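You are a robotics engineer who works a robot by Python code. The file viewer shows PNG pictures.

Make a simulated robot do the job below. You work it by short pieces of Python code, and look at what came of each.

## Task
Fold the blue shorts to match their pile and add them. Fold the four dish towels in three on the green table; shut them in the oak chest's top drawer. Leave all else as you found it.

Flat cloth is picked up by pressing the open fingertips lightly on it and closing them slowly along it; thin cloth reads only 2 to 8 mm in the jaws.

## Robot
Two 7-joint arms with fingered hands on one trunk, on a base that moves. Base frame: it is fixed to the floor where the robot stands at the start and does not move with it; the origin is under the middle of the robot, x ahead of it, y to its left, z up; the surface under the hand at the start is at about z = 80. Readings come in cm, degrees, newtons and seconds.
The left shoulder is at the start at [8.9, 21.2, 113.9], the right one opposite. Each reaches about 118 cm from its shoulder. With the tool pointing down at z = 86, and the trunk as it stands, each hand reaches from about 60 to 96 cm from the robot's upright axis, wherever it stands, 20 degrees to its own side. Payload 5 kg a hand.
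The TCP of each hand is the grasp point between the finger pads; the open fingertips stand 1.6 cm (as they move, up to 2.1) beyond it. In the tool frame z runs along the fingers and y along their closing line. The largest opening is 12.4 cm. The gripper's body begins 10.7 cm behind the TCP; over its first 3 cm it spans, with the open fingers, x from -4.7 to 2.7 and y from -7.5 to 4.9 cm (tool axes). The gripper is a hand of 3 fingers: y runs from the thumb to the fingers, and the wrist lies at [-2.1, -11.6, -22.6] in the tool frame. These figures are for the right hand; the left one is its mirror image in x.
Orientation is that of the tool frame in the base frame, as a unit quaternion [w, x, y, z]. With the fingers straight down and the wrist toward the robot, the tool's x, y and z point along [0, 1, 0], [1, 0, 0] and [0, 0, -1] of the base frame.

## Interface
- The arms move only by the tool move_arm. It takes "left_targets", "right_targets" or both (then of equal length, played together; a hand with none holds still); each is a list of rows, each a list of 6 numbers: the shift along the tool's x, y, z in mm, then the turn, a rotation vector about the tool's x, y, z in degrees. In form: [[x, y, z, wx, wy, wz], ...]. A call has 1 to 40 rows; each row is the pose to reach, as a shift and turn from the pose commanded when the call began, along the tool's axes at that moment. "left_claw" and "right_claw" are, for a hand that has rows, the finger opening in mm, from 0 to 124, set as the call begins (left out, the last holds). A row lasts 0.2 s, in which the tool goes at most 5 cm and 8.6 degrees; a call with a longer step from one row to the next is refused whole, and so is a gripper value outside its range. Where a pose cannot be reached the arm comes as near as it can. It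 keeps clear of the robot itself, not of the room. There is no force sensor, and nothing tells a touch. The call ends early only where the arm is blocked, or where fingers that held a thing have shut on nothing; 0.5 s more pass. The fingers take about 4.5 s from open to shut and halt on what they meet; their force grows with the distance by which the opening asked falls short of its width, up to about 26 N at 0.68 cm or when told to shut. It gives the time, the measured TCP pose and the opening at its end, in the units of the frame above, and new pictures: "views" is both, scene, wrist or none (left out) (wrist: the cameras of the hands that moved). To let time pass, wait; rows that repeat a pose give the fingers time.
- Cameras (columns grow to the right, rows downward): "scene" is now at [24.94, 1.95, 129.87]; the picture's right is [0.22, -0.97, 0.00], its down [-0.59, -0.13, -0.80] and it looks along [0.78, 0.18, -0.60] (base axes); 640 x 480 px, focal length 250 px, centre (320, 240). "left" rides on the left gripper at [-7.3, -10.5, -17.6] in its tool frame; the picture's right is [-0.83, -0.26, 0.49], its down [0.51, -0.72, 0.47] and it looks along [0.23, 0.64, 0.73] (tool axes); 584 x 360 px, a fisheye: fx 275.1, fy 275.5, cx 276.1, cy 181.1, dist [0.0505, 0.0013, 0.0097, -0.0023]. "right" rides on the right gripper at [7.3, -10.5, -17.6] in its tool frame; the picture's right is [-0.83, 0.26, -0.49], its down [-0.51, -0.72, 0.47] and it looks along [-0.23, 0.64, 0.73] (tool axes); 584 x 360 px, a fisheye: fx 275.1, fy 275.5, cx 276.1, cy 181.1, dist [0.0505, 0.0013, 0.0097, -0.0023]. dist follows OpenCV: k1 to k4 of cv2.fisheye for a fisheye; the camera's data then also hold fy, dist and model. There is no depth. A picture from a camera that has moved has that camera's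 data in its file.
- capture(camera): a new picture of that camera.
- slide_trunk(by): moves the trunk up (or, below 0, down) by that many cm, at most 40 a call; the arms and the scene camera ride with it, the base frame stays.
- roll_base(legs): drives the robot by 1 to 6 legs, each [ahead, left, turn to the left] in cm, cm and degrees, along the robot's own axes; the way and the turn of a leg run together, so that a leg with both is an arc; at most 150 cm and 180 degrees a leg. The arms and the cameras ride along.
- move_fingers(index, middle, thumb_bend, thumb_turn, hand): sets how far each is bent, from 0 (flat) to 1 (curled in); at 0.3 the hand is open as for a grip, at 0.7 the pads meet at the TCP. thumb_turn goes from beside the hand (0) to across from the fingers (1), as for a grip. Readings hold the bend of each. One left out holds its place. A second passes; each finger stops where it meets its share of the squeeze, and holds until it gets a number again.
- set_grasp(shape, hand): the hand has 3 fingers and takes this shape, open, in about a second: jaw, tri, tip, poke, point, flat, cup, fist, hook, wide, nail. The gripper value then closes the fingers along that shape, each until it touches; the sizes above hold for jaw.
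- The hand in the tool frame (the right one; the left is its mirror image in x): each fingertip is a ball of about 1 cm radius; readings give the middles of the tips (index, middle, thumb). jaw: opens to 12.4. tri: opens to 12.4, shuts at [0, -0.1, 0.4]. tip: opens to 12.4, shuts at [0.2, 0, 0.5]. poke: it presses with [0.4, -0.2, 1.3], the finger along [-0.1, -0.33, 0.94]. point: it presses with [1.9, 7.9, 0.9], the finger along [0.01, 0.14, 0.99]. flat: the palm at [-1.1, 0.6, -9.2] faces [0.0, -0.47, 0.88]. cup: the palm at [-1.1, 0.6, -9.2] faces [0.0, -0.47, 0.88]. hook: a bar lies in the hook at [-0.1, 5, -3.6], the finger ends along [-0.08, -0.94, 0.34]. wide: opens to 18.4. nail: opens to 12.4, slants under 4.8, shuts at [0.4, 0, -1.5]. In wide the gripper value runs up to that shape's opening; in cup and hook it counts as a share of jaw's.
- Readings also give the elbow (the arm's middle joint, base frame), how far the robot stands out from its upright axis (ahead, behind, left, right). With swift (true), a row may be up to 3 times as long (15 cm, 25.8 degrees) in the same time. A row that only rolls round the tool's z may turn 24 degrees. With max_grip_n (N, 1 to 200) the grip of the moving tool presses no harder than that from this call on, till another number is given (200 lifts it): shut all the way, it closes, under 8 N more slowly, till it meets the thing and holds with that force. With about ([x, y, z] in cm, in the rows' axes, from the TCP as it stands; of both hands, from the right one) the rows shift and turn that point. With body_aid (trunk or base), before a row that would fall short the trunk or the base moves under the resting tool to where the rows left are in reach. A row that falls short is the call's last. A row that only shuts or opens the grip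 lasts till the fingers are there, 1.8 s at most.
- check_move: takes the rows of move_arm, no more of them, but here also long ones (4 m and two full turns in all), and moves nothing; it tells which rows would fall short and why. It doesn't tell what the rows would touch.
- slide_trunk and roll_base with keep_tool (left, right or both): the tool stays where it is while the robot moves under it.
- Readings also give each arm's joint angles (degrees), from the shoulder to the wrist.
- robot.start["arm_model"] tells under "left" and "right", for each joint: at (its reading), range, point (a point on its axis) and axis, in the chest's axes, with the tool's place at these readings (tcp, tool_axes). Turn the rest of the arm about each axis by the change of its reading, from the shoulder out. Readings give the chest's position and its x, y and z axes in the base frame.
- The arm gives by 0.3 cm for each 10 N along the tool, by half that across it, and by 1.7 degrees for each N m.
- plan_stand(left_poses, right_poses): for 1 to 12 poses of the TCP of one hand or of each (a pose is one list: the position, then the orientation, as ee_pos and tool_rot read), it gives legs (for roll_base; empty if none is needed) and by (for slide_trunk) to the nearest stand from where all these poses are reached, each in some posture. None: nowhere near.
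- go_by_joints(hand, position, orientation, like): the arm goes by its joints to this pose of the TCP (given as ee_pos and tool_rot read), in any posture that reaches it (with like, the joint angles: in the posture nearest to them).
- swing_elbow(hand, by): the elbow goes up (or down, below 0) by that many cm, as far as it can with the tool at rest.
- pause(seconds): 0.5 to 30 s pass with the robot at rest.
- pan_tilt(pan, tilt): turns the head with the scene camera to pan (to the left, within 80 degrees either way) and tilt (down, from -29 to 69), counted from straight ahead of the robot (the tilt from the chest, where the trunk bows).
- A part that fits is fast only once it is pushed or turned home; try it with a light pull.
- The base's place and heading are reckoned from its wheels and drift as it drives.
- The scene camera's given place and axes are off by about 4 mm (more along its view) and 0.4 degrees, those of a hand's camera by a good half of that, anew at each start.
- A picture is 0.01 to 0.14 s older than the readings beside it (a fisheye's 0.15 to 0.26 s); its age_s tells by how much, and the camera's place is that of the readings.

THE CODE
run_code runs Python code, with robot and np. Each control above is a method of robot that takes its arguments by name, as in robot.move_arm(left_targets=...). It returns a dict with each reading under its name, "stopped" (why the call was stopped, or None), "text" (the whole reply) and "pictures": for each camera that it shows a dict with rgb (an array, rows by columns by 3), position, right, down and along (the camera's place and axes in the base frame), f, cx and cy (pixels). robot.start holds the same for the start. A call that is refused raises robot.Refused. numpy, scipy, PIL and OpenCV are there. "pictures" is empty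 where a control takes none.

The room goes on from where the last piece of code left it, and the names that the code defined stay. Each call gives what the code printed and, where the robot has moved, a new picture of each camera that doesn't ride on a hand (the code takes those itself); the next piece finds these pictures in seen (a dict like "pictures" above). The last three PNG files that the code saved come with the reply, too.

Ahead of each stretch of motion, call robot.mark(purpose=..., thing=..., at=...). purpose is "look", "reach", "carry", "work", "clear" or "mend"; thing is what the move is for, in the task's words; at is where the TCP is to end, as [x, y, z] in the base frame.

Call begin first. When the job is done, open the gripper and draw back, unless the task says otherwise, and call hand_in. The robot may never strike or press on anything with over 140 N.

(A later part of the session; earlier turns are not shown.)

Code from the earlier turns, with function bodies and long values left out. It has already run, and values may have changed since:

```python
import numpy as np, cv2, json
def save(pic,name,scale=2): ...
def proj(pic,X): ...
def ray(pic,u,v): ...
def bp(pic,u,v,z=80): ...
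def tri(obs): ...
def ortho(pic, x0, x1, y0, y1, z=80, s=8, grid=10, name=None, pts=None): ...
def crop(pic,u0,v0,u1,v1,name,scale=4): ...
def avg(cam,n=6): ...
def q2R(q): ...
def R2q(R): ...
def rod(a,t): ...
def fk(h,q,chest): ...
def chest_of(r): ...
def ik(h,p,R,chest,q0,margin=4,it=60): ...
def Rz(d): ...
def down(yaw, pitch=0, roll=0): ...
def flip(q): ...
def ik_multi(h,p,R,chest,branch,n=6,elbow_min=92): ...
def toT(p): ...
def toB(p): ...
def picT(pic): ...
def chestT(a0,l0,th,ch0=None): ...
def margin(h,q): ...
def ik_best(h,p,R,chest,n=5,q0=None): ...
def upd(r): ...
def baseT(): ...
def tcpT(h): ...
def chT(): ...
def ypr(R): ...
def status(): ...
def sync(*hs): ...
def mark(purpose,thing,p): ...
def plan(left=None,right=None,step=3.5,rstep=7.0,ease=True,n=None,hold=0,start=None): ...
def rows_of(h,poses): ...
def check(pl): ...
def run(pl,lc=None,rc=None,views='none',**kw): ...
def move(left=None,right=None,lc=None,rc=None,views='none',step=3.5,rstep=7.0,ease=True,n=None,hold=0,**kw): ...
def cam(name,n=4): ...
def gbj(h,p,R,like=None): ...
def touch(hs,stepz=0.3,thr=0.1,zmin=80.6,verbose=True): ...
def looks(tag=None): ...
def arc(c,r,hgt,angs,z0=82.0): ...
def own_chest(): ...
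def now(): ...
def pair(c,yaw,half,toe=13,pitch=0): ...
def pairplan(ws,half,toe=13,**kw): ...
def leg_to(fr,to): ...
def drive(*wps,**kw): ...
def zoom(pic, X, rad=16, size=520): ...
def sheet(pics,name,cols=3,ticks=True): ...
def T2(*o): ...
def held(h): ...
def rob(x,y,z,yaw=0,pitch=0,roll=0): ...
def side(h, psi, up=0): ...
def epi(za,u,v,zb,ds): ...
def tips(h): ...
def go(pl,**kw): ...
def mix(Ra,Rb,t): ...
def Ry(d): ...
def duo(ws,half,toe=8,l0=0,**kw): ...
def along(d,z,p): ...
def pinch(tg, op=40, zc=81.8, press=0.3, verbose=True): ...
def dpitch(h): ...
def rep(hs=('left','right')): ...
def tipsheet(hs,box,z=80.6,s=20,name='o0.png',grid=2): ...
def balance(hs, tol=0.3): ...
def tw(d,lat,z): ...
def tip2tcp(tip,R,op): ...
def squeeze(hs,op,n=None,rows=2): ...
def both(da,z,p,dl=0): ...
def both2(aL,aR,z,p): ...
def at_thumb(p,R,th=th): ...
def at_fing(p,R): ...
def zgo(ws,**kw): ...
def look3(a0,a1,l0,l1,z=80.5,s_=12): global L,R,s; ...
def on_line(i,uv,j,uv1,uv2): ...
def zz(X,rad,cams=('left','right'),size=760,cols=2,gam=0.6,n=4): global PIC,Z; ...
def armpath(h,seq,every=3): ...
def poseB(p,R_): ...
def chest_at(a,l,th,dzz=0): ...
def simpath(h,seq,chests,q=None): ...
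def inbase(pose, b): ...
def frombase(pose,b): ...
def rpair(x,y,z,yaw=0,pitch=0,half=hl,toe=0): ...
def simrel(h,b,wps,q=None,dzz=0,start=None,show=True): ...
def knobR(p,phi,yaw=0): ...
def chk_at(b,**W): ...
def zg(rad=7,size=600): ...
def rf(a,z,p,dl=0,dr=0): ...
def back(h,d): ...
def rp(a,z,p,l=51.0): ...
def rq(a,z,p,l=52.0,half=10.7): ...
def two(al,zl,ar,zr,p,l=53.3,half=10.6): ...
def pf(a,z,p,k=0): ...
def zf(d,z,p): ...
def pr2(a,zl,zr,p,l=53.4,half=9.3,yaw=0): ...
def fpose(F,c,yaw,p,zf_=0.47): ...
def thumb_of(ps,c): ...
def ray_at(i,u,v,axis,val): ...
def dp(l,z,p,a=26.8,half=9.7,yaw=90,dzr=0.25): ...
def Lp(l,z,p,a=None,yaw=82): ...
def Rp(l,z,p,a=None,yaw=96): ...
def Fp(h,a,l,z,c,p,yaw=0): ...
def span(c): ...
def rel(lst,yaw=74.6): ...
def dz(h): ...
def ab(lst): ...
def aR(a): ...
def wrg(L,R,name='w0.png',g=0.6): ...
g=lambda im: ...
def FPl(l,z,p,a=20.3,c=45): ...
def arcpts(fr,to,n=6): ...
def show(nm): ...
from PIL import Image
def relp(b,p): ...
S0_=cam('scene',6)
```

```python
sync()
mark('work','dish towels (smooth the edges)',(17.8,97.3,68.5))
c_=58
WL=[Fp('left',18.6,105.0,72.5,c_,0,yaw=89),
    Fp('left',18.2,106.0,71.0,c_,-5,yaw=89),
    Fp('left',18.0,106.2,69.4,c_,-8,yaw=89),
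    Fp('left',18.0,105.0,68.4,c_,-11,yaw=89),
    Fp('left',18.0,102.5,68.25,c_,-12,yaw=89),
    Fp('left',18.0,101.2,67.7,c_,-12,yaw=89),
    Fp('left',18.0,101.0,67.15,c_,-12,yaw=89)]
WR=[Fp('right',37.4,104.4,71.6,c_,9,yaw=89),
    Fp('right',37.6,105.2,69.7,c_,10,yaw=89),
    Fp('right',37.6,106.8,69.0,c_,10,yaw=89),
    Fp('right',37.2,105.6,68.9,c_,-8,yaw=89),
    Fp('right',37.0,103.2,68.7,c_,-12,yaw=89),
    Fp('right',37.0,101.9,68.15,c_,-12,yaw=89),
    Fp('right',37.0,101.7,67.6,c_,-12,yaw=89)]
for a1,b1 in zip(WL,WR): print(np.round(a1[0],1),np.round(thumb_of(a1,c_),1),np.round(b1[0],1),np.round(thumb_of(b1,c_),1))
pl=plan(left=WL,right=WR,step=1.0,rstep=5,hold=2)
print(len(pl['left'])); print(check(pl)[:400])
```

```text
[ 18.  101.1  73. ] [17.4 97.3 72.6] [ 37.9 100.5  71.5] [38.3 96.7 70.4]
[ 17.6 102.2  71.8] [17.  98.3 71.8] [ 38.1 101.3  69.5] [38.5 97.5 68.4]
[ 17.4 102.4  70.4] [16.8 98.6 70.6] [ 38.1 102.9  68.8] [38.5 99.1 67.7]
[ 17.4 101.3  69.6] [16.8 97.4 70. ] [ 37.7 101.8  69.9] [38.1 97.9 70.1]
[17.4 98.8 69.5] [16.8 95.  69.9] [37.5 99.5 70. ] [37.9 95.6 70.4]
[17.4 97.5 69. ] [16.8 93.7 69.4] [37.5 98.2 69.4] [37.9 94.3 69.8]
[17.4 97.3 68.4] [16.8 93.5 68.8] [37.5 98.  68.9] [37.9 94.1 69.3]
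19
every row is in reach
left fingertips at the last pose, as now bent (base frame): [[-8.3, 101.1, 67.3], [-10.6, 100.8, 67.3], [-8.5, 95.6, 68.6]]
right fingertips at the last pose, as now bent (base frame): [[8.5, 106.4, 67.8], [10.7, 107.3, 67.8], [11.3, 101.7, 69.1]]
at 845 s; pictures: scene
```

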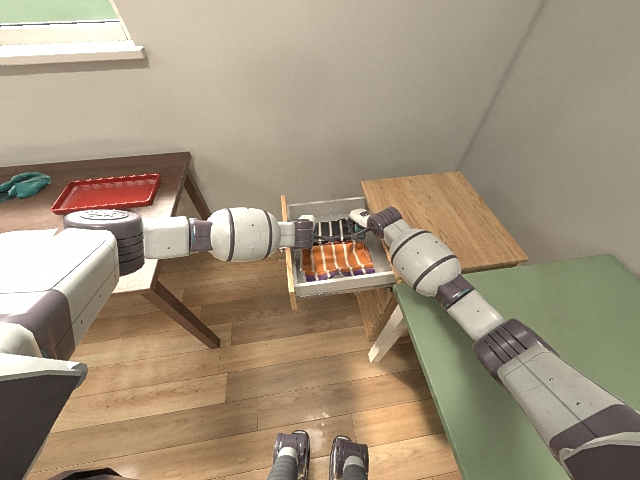

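```python
WL=[Fp('left',19.0,105.0,72.5,c_,0,yaw=89),
    Fp('left',18.6,106.0,71.0,c_,-5,yaw=89),
    Fp('left',18.4,106.2,69.4,c_,-8,yaw=89),
    Fp('left',18.4,105.0,68.4,c_,-11,yaw=89),
    Fp('left',18.4,102.5,68.25,c_,-12,yaw=89),
    Fp('left',18.4,101.2,67.7,c_,-12,yaw=89),
    Fp('left',18.4,101.0,67.15,c_,-12,yaw=89)]
WR=[Fp('right',37.4,104.4,71.6,c_,9,yaw=89),
    Fp('right',37.5,105.2,69.7,c_,10,yaw=89),
    Fp('right',37.5,106.8,69.0,c_,10,yaw=89),
    Fp('right',37.4,105.6,68.9,c_,-8,yaw=89),
    Fp('right',37.3,103.2,68.7,c_,-12,yaw=89),
    Fp('right',37.3,101.9,68.15,c_,-12,yaw=89),
    Fp('right',37.3,101.7,67.6,c_,-12,yaw=89)]
pl=plan(left=WL,right=WR,step=0.9,rstep=4.5,hold=1)
go(pl,lc=c_,rc=c_)
rep(); print(tips('left')); print(tips('right'))
look3(5,50,80,118,z=66.9,s_=14)
```

```text
left z 68.44 dz 0.02 dpitch 0.29 w 5.79 tips y,z [(3.94, 0.47), (3.83, 0.49), (-4.02, 0.41)]
    right z 68.94 dz 0.07 dpitch -0.16 w 5.70 tips y,z [(3.9, 0.5), (3.87, 0.44), (-4.02, 0.37)]
[[ 19.25826048 100.88523449  67.1755267 ]
 [ 16.84069584 101.15456639  67.19106733]
 [ 17.25082837  93.3239736   68.85446979]]
[[ 36.42420974 101.56505824  67.63073091]
 [ 38.78762614 101.84674846  67.69248495]
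 [ 38.17713077  94.01030077  69.42525242]]
at 850 s; pictures: scene, o1.png, w0.png
```

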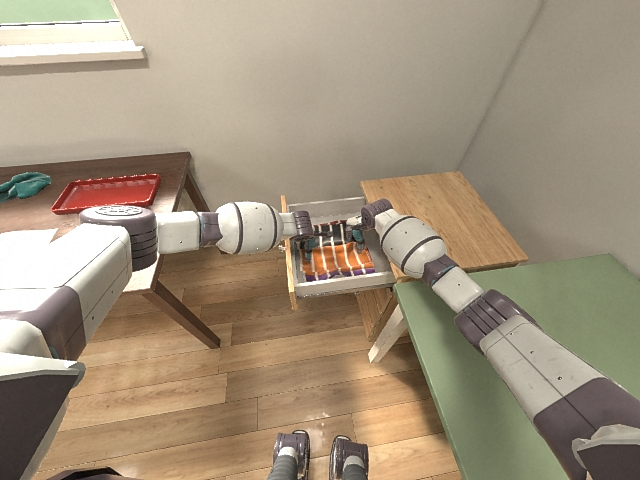

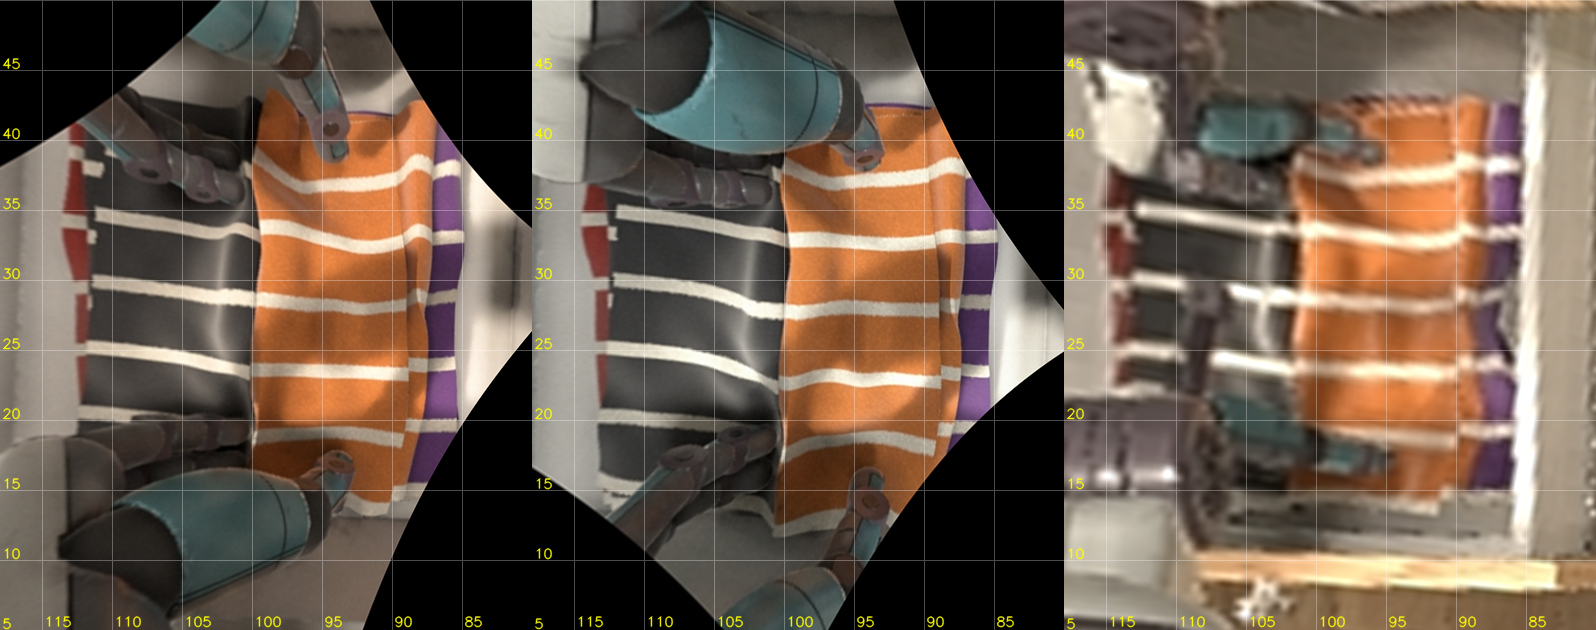

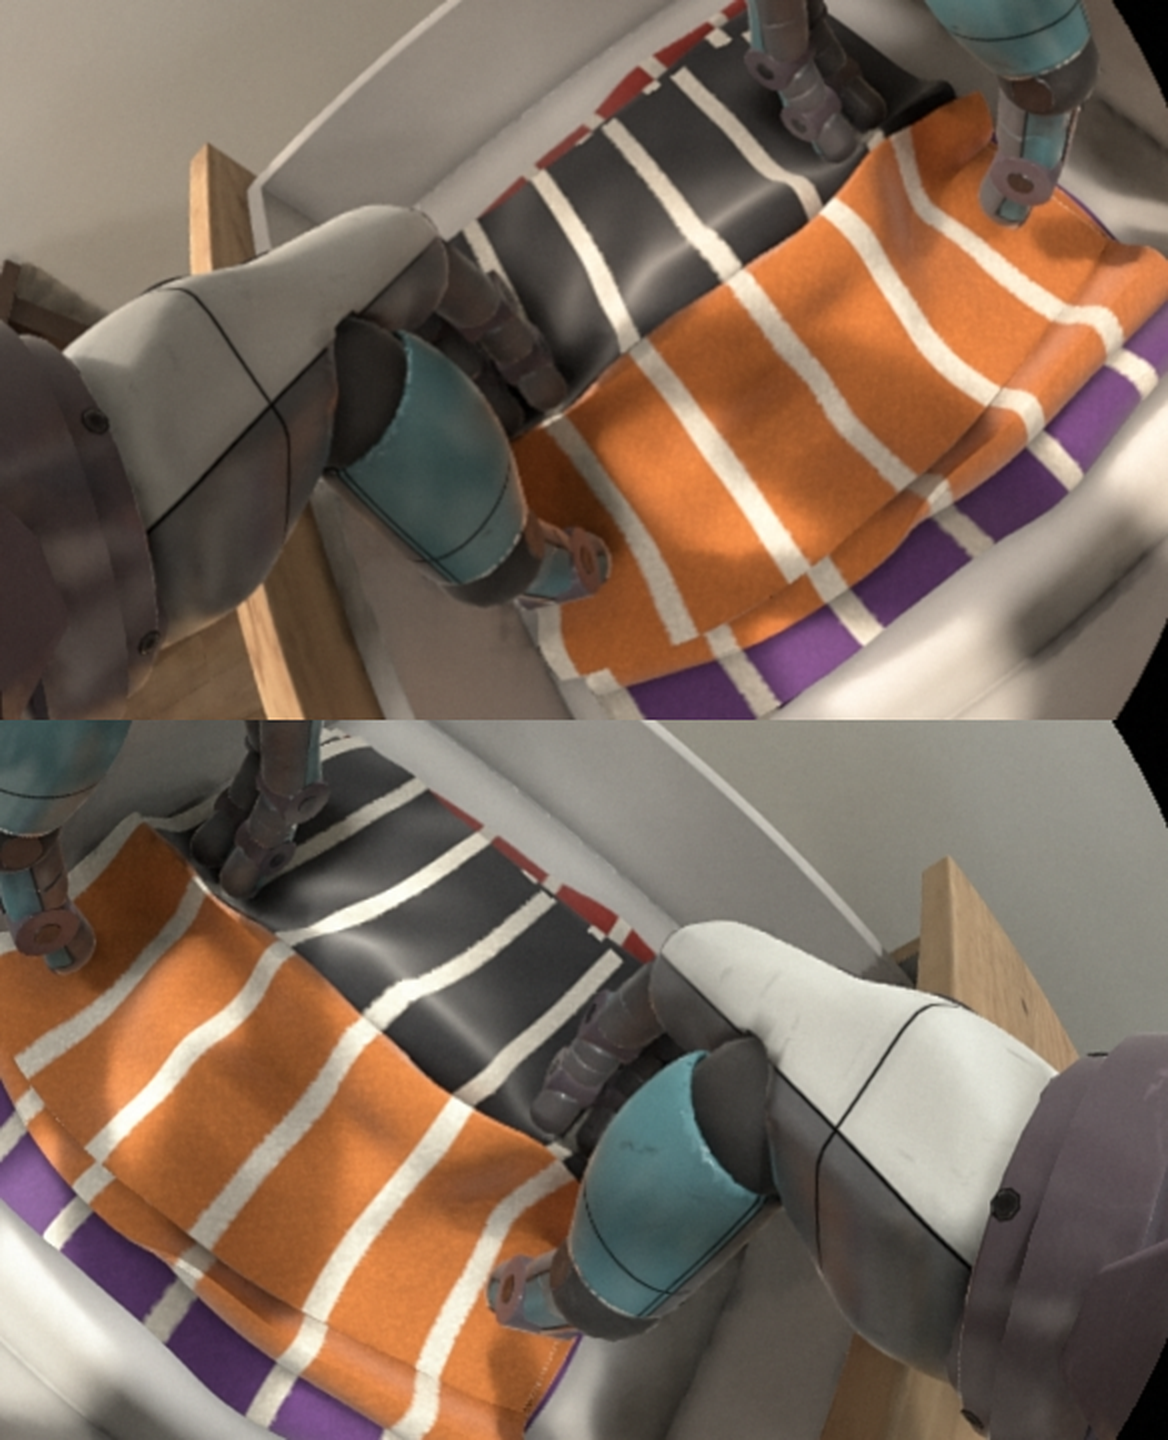

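```python
mark('clear','dish towels',(19.5,95.5,77))
pl=plan(left=[Fp('left',18.4,101.2,69.5,c_,-11,yaw=89),Fp('left',19.0,100.8,73.0,c_,-6,yaw=89),Fp('left',19.6,99.0,76.0,c_,-2,yaw=89)],
        right=[Fp('right',37.3,101.9,70.0,c_,-11,yaw=89),Fp('right',37.6,101.2,73.5,c_,-6,yaw=89),Fp('right',38.0,99.3,76.5,c_,-2,yaw=89)],step=2.0)
go(pl)
rep()
look3(5,50,78,120,z=66.9,s_=14)
S0_=cam('scene',6)
Image.fromarray(zoom(S0_,np.array([28,100,67.]),24,size=1000)['rgb']).save('z1.png')
```

```text
left z 76.56 dz -0.05 dpitch 0.29 w 5.81 tips y,z [(3.94, 0.47), (3.76, 0.53), (-4.02, 0.41)]
    right z 77.20 dz 0.09 dpitch -0.29 w 5.70 tips y,z [(3.9, 0.5), (3.87, 0.44), (-4.02, 0.37)]
at 851 s; pictures: scene, o1.png, w0.png, z1.png
```

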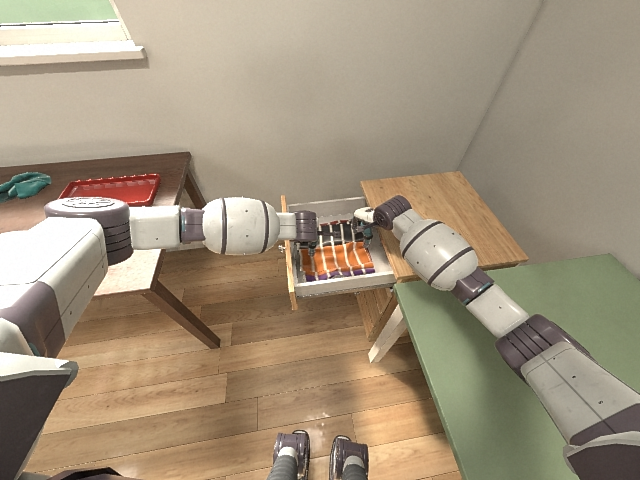

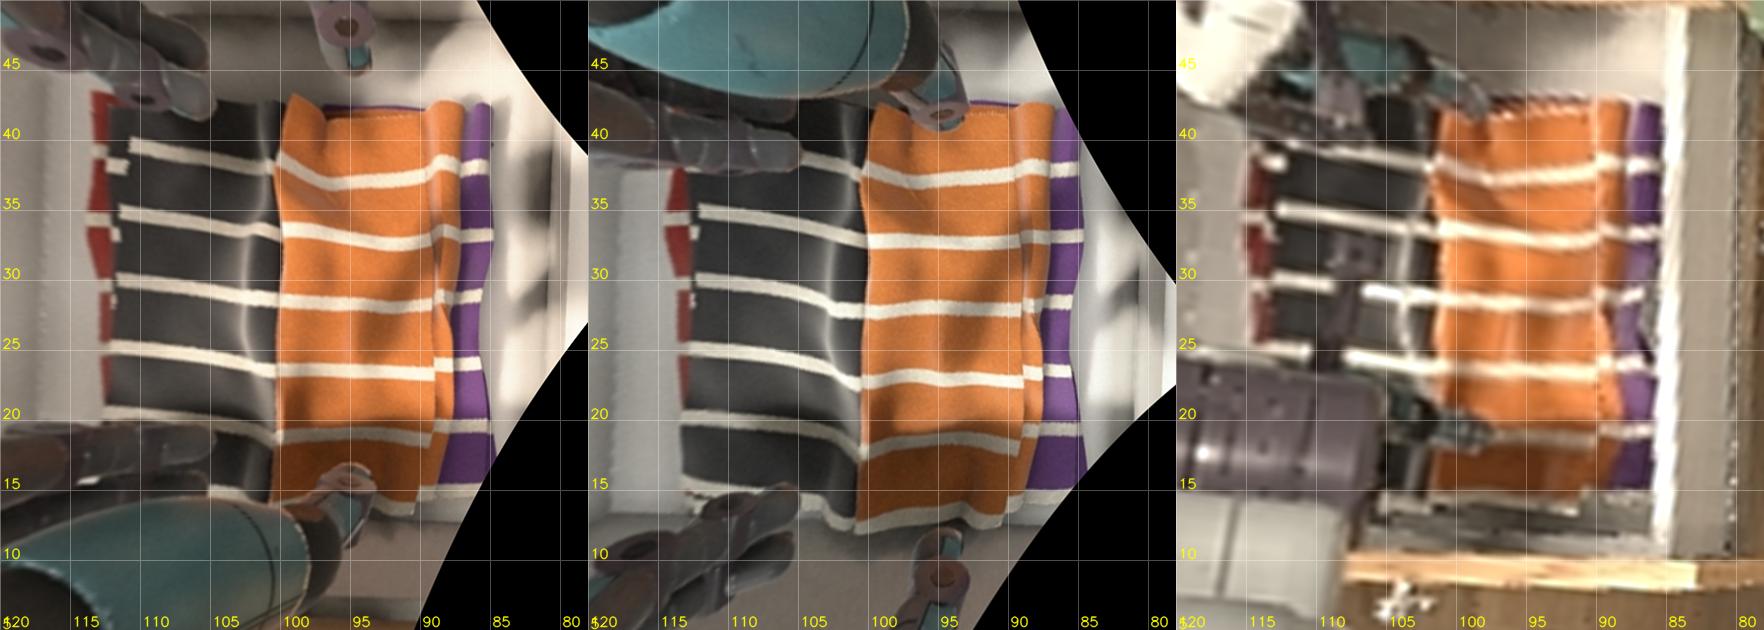

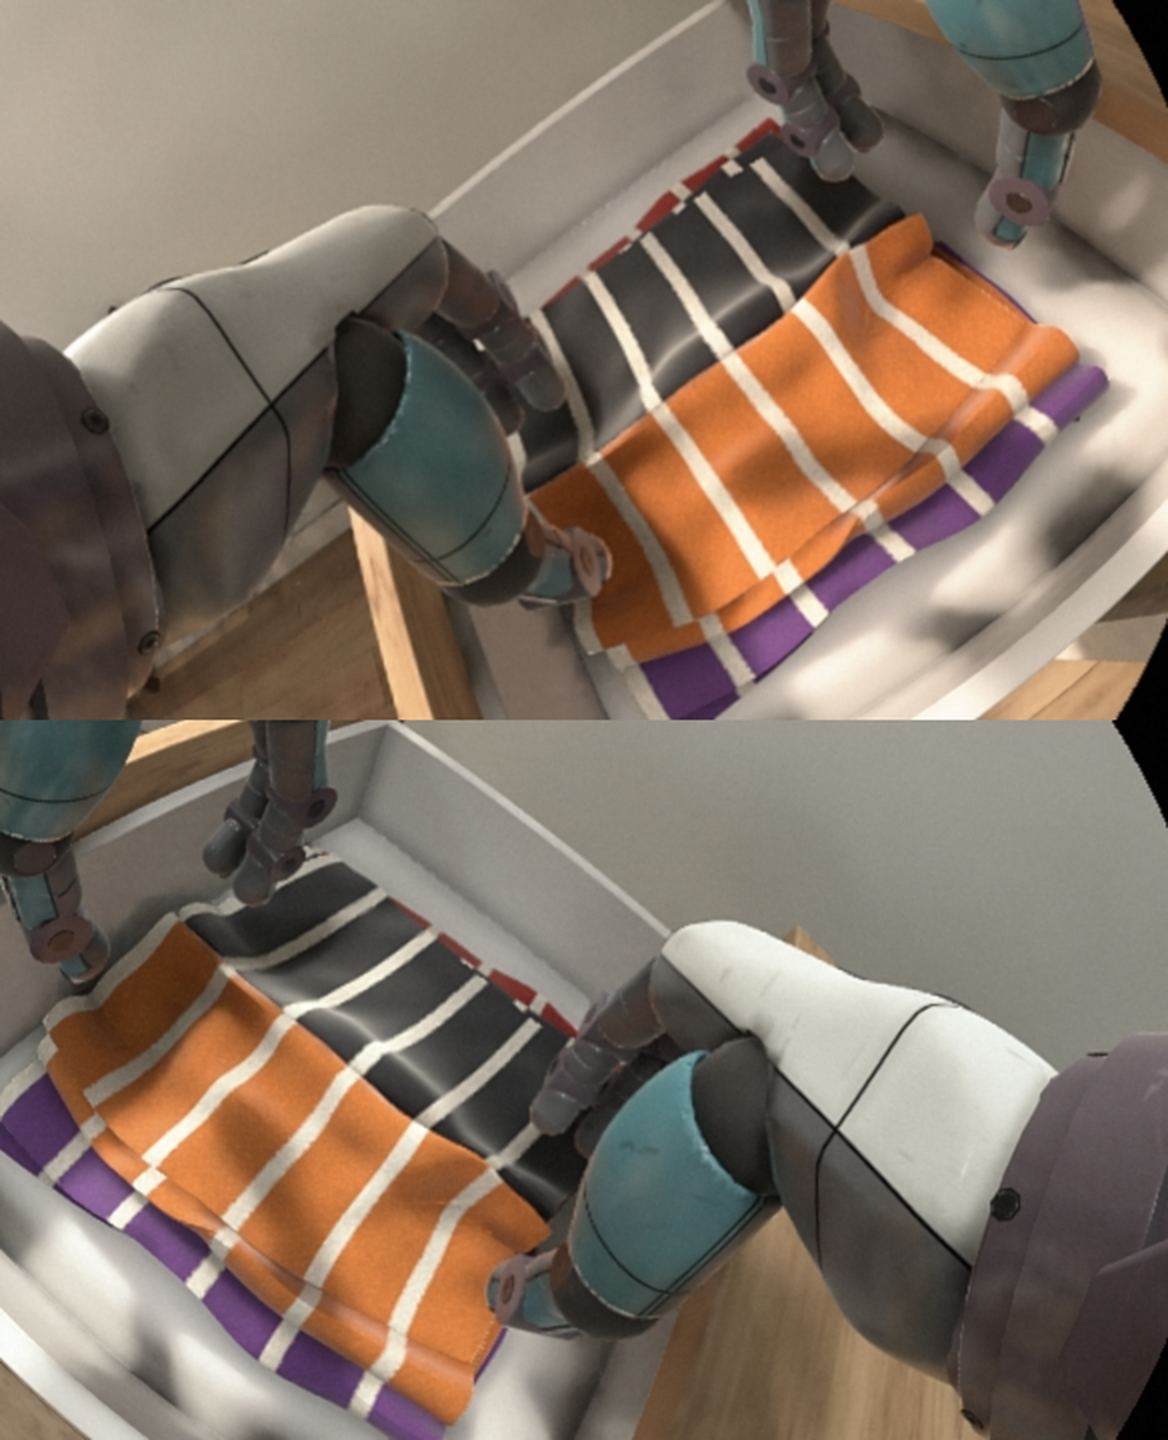

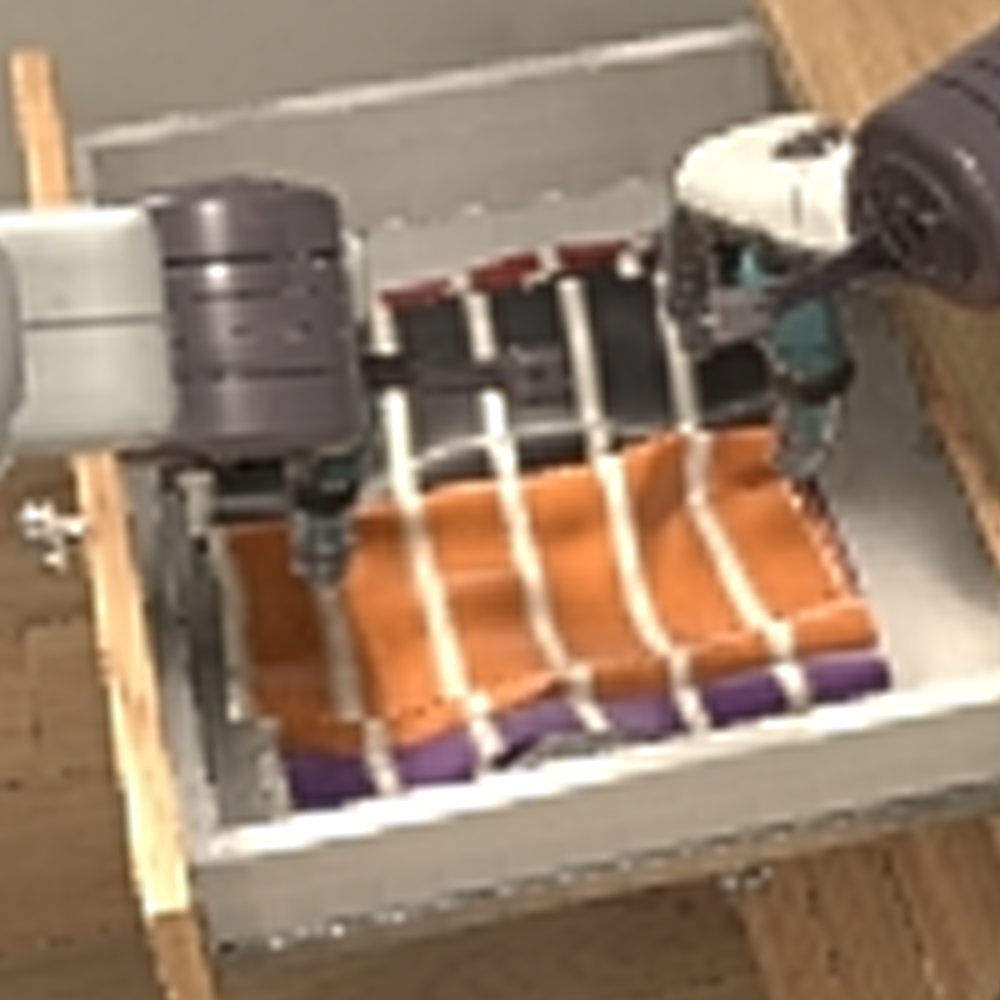

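```python
print('orange far fold'); ab([((593,461),(227,968)),((654,408),(291,1020)),((727,356),(357,1072)),((798,304),(423,1126)),((852,252),(497,1171)),((920,214),(552,1235))])
print('black far edge'); ab([((590,275),(432,932)),((646,236),(481,980)),((701,196),(534,1022))])
print('purple near edge'); ab([((746,683),(48,1175)),((822,622),(113,1224)),((908,556),(193,1291)),((985,509),(268,1366)),((1045,437),(355,1408))])
print('orange flap edge'); ab([((684,625),(88,1097)),((770,570),(147,1160)),((855,505),(230,1220)),((927,447),(312,1282)),((985,382),(398,1335))])
print('orange near right'); ab([((1078,350),(452,1423))])
zz([np.array([17,101,67.5]),np.array([39,101,67.5]),np.array([27,87,67.]),np.array([27,87,67.])],8,cams=('right','left','left','right'),size=700)
```

```text
orange far fold
[19.4 98.3 70.2] [[-1.3, -1.6], [-1.2, 1.7]]
[23.5 99.4 68.6] [[-0.2, -0.2], [-0.2, 0.2]]
[28.3 99.1 68.8] [[-0.7, -0.8], [-0.6, 1.0]]
[32.8 98.5 69.4] [[-0.9, -1.0], [-0.7, 1.2]]
[37.7 99.5 68.3] [[-1.0, -1.1], [-0.8, 1.3]]
[42.2 98.2 68.5] [[-0.1, -0.1], [-0.1, 0.1]]
black far edge
[ 25.3 111.8  67.6] [[-1.5, -1.8], [-1.4, 2.0]]
[ 30.1 111.6  67.1] [[-0.8, -0.9], [-0.7, 1.1]]
[ 34.8 111.1  67.5] [[-1.1, -1.2], [-0.9, 1.4]]
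purple near edge
[19.8 85.1 68.2] [[0.3, 0.3], [0.2, -0.4]]
[24.1 85.5 69.1] [[0.2, 0.2], [0.2, -0.3]]
[28.7 85.5 68.8] [[0.4, 0.4], [0.3, -0.5]]
[33.2 84.8 66.7] [[1.1, 1.0], [0.6, -1.3]]
[37.7 85.3 67.1] [[0.9, 0.7], [0.5, -1.1]]
orange flap edge
[18.9 88.9 69. ] [[-0.4, -0.6], [-0.4, 0.6]]
[23.6 88.6 69.8] [[0.2, 0.1], [0.1, -0.2]]
[28.2 88.8 69.4] [[-0.9, -1.0], [-0.7, 1.1]]
[32.8 88.9 67.9] [[-0.9, -1.0], [-0.7, 1.2]]
[37.8 89.5 66.4] [[0.1, 0.1], [0.0, -0.1]]
orange near right
[42.1 86.9 67.6] [[1.0, 0.8], [0.4, -1.2]]
at 851 s; pictures: z.png
```

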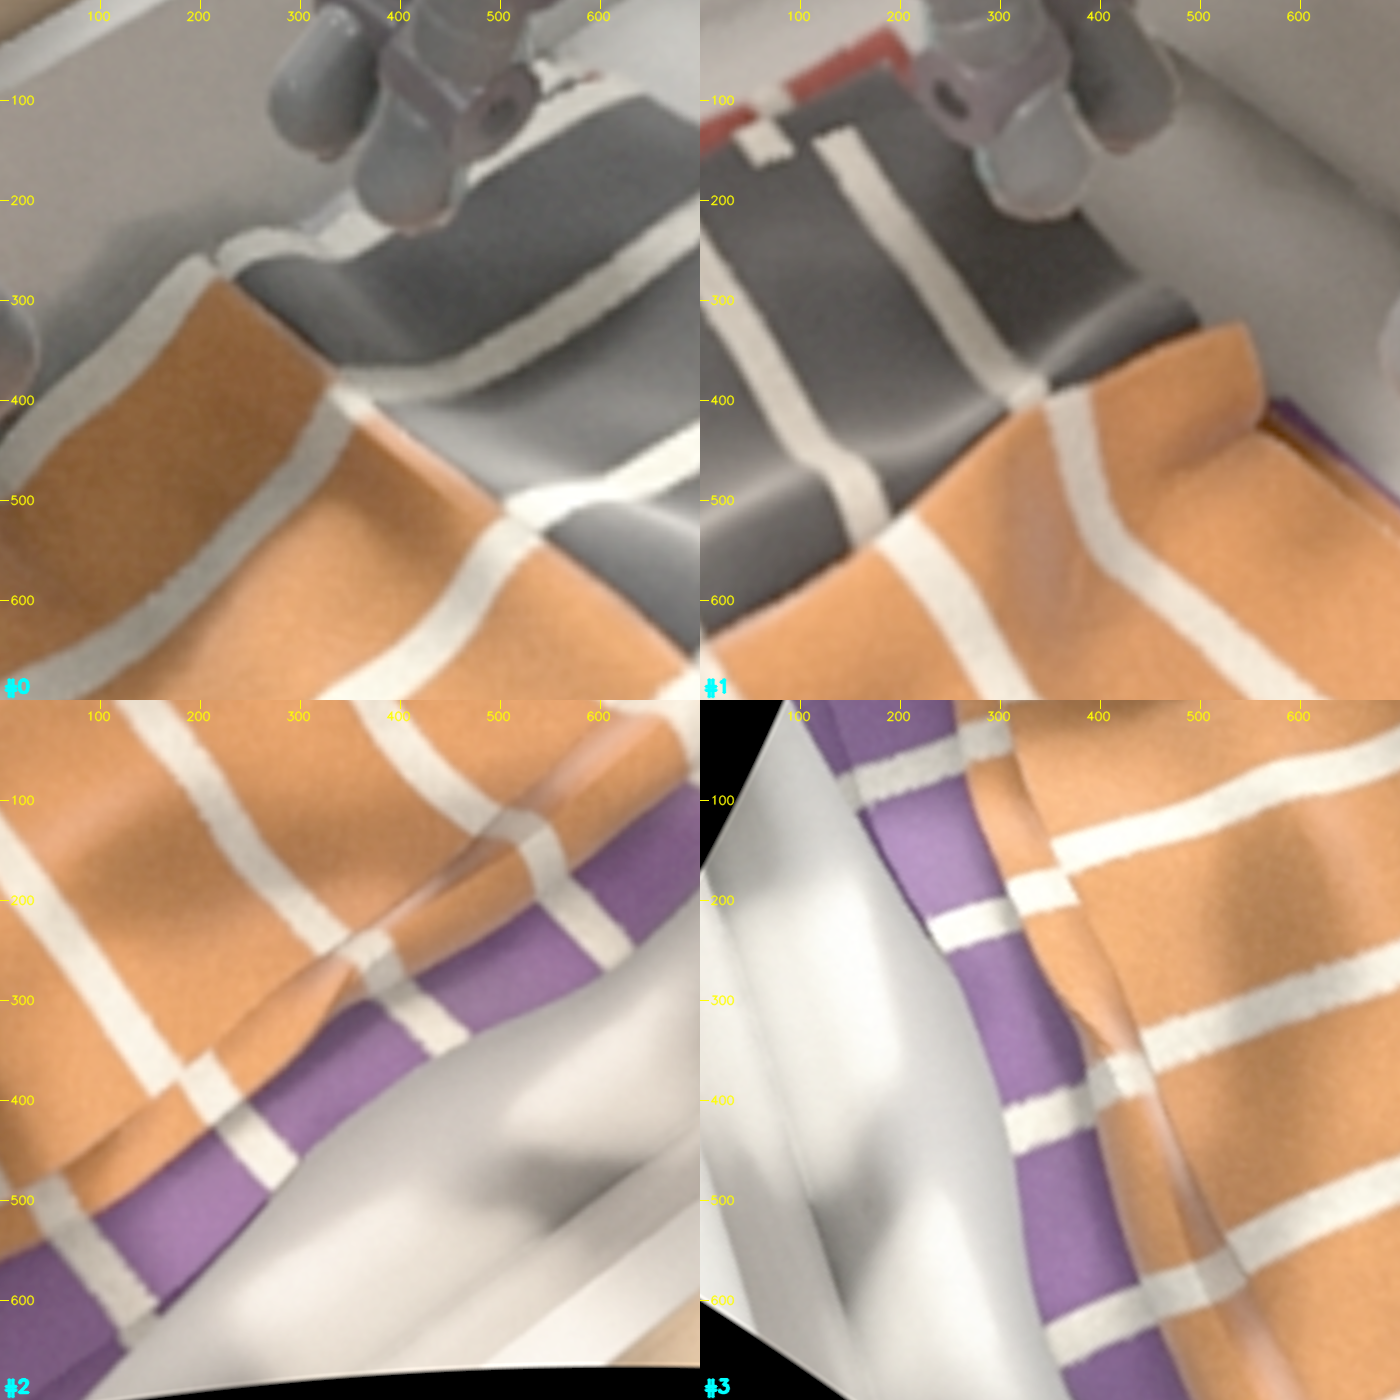

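```python
sync()
mark('work','dish towels (press the pile flat)',(18.9,93.7,67.5))
pl=plan(left=[Lp(94.0,73.0,1.5,a=19.0,yaw=81),Lp(93.7,70.5,2.5,a=18.9,yaw=81),Lp(93.7,67.45,2.5,a=18.9,yaw=81)],
        right=[Rp(93.8,73.5,1.5,a=38.0,yaw=97),Rp(93.4,71.0,2.5,a=38.0,yaw=97),Rp(93.4,67.9,2.5,a=38.0,yaw=97)],step=1.3,hold=1)
go(pl,lc=76,rc=81)
rep()
pl=plan(left=[Lp(93.7,70.5,2.5,a=18.9,yaw=81),Lp(93.3,72.3,2.5,a=20.0,yaw=81),Lp(92.6,72.5,2.5,a=24.0,yaw=81),Lp(92.3,70.8,2.5,a=26.0,yaw=81),Lp(92.3,67.45,2.5,a=26.0,yaw=81)],
        right=[Rp(93.4,73.5,2,a=38.0,yaw=97),Rp(92.5,81,0,a=38.0,yaw=97),Rp(90,87,0,a=41,yaw=96),Rp(85,91,0,a=46.0,yaw=94),Rp(78,94,0,a=51,yaw=90)],step=3.2,hold=1)
print(len(pl['left']))
go(pl)
rep(); status()
look3(5,50,78,120,z=66.9,s_=14)
```

```text
left z 67.47 dz 0.02 dpitch -0.43 w 7.59 tips y,z [(4.68, 0.44), (4.83, 0.45), (-4.86, 0.36)]
    right z 67.97 dz 0.07 dpitch 0.18 w 8.10 tips y,z [(4.98, 0.48), (5.07, 0.49), (-5.25, 0.33)]
15
    left z 67.48 dz 0.03 dpitch -0.09 w 7.63 tips y,z [(4.68, 0.44), (4.71, 0.51), (-4.86, 0.36)]
    right z 93.94 dz -0.06 dpitch 0.11 w 8.08 tips y,z [(4.98, 0.48), (5.0, 0.44), (-5.25, 0.33)]
t 857.6 base [9.1, 27.8, 73.6] chest [9.0, 27.2, 137.4] bow 9.2 travel [-55.4, 1.0] stopped None
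   left [26.05, 92.22, 67.48] [80.7, 2.4, -0.0] w 7.63 q [63, 25, -99, 84, 13, -62, 97] elbow [-17, 74, 110]
  right [50.93, 77.93, 93.94] [89.9, 0.1, -0.0] w 8.08 q [30, 54, -32, 119, 41, -67, 28] elbow [70, 26, 110]
at 858 s; pictures: scene, o1.png, w0.png
```

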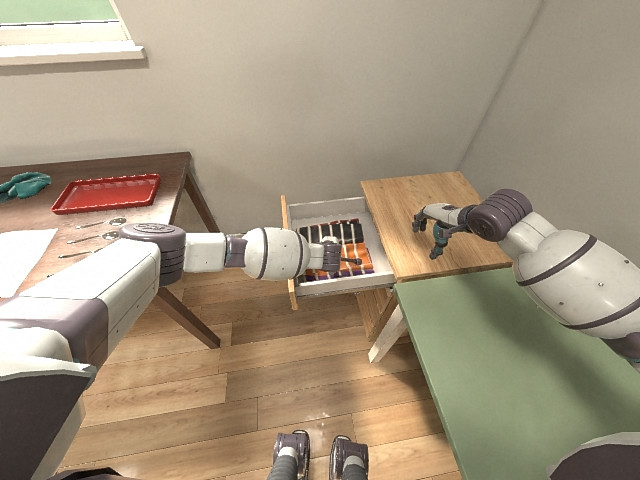

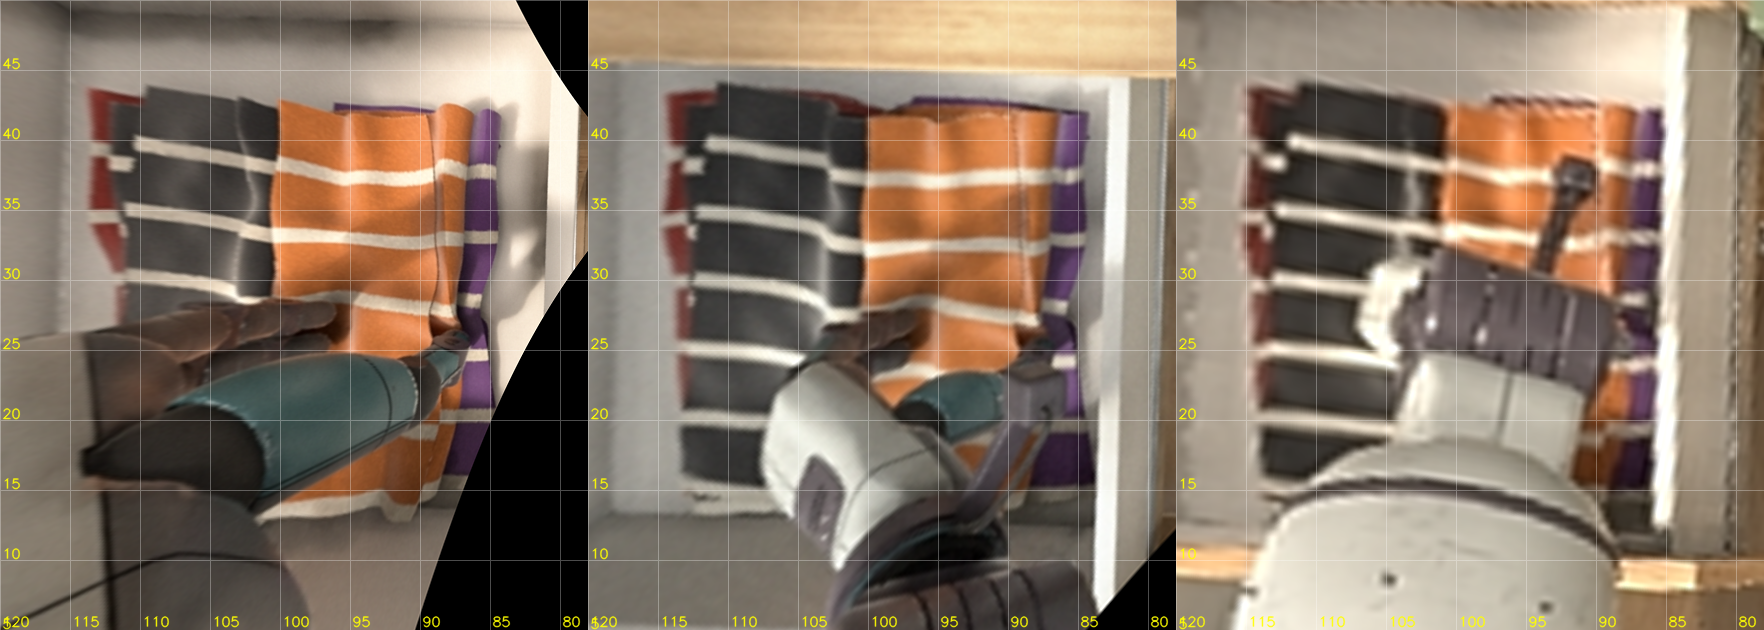

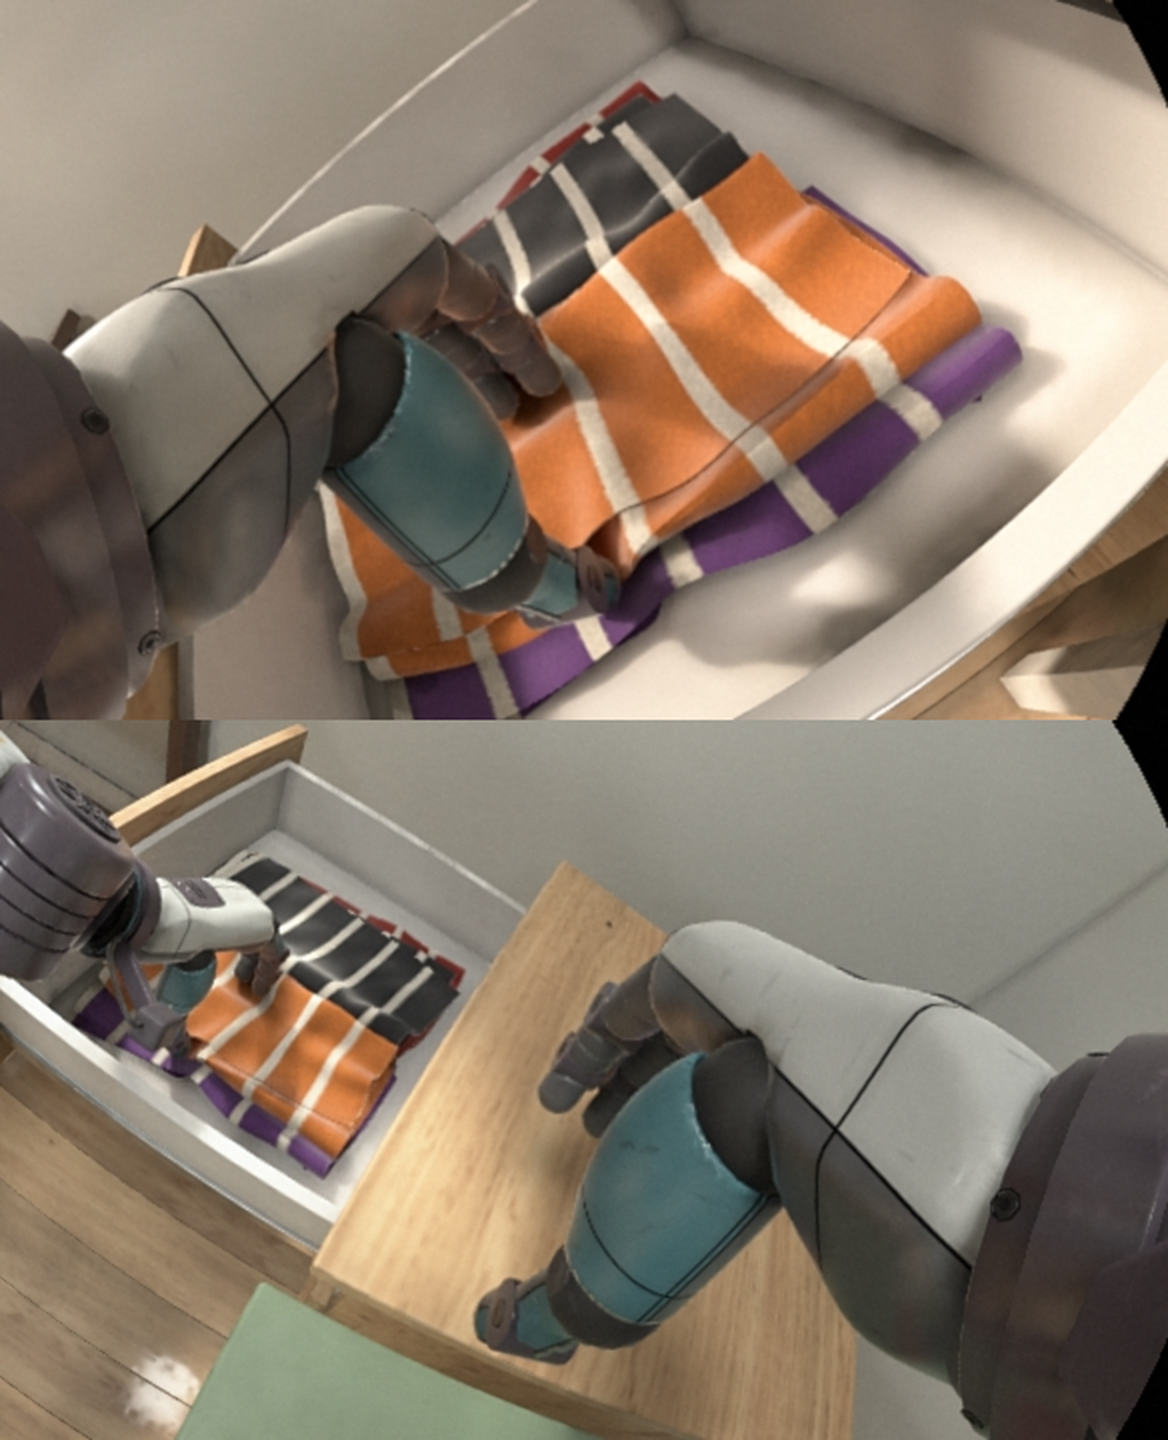

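```python
mark('clear','dish towels',(22,92,84))
pl=plan(left=[Lp(92.3,71,2.5,a=26.0,yaw=81),Lp(92.2,78,1,a=25.0,yaw=81),Lp(92,84,0,a=22.0,yaw=80)],step=3.2)
go(pl)
status()
look3(5,50,78,120,z=66.9,s_=14)
zz([np.array([28,99,67.])]*2,19,cams=('right','scene'),size=900)
```

```text
t 859.7 base [9.1, 27.8, 73.6] chest [9.0, 27.1, 137.4] bow 9.2 travel [-55.4, 1.0] stopped None
   left [21.9, 91.97, 84.02] [79.7, -0.1, -0.2] w 7.58 q [73, 36, -95, 104, 25, -72, 90] elbow [-25, 77, 119]
  right [50.93, 77.94, 93.92] [89.9, 0.1, 0.1] w 8.08 q [30, 54, -32, 119, 41, -67, 28] elbow [70, 26, 110]
at 860 s; pictures: scene, o1.png, w0.png, z.png
```

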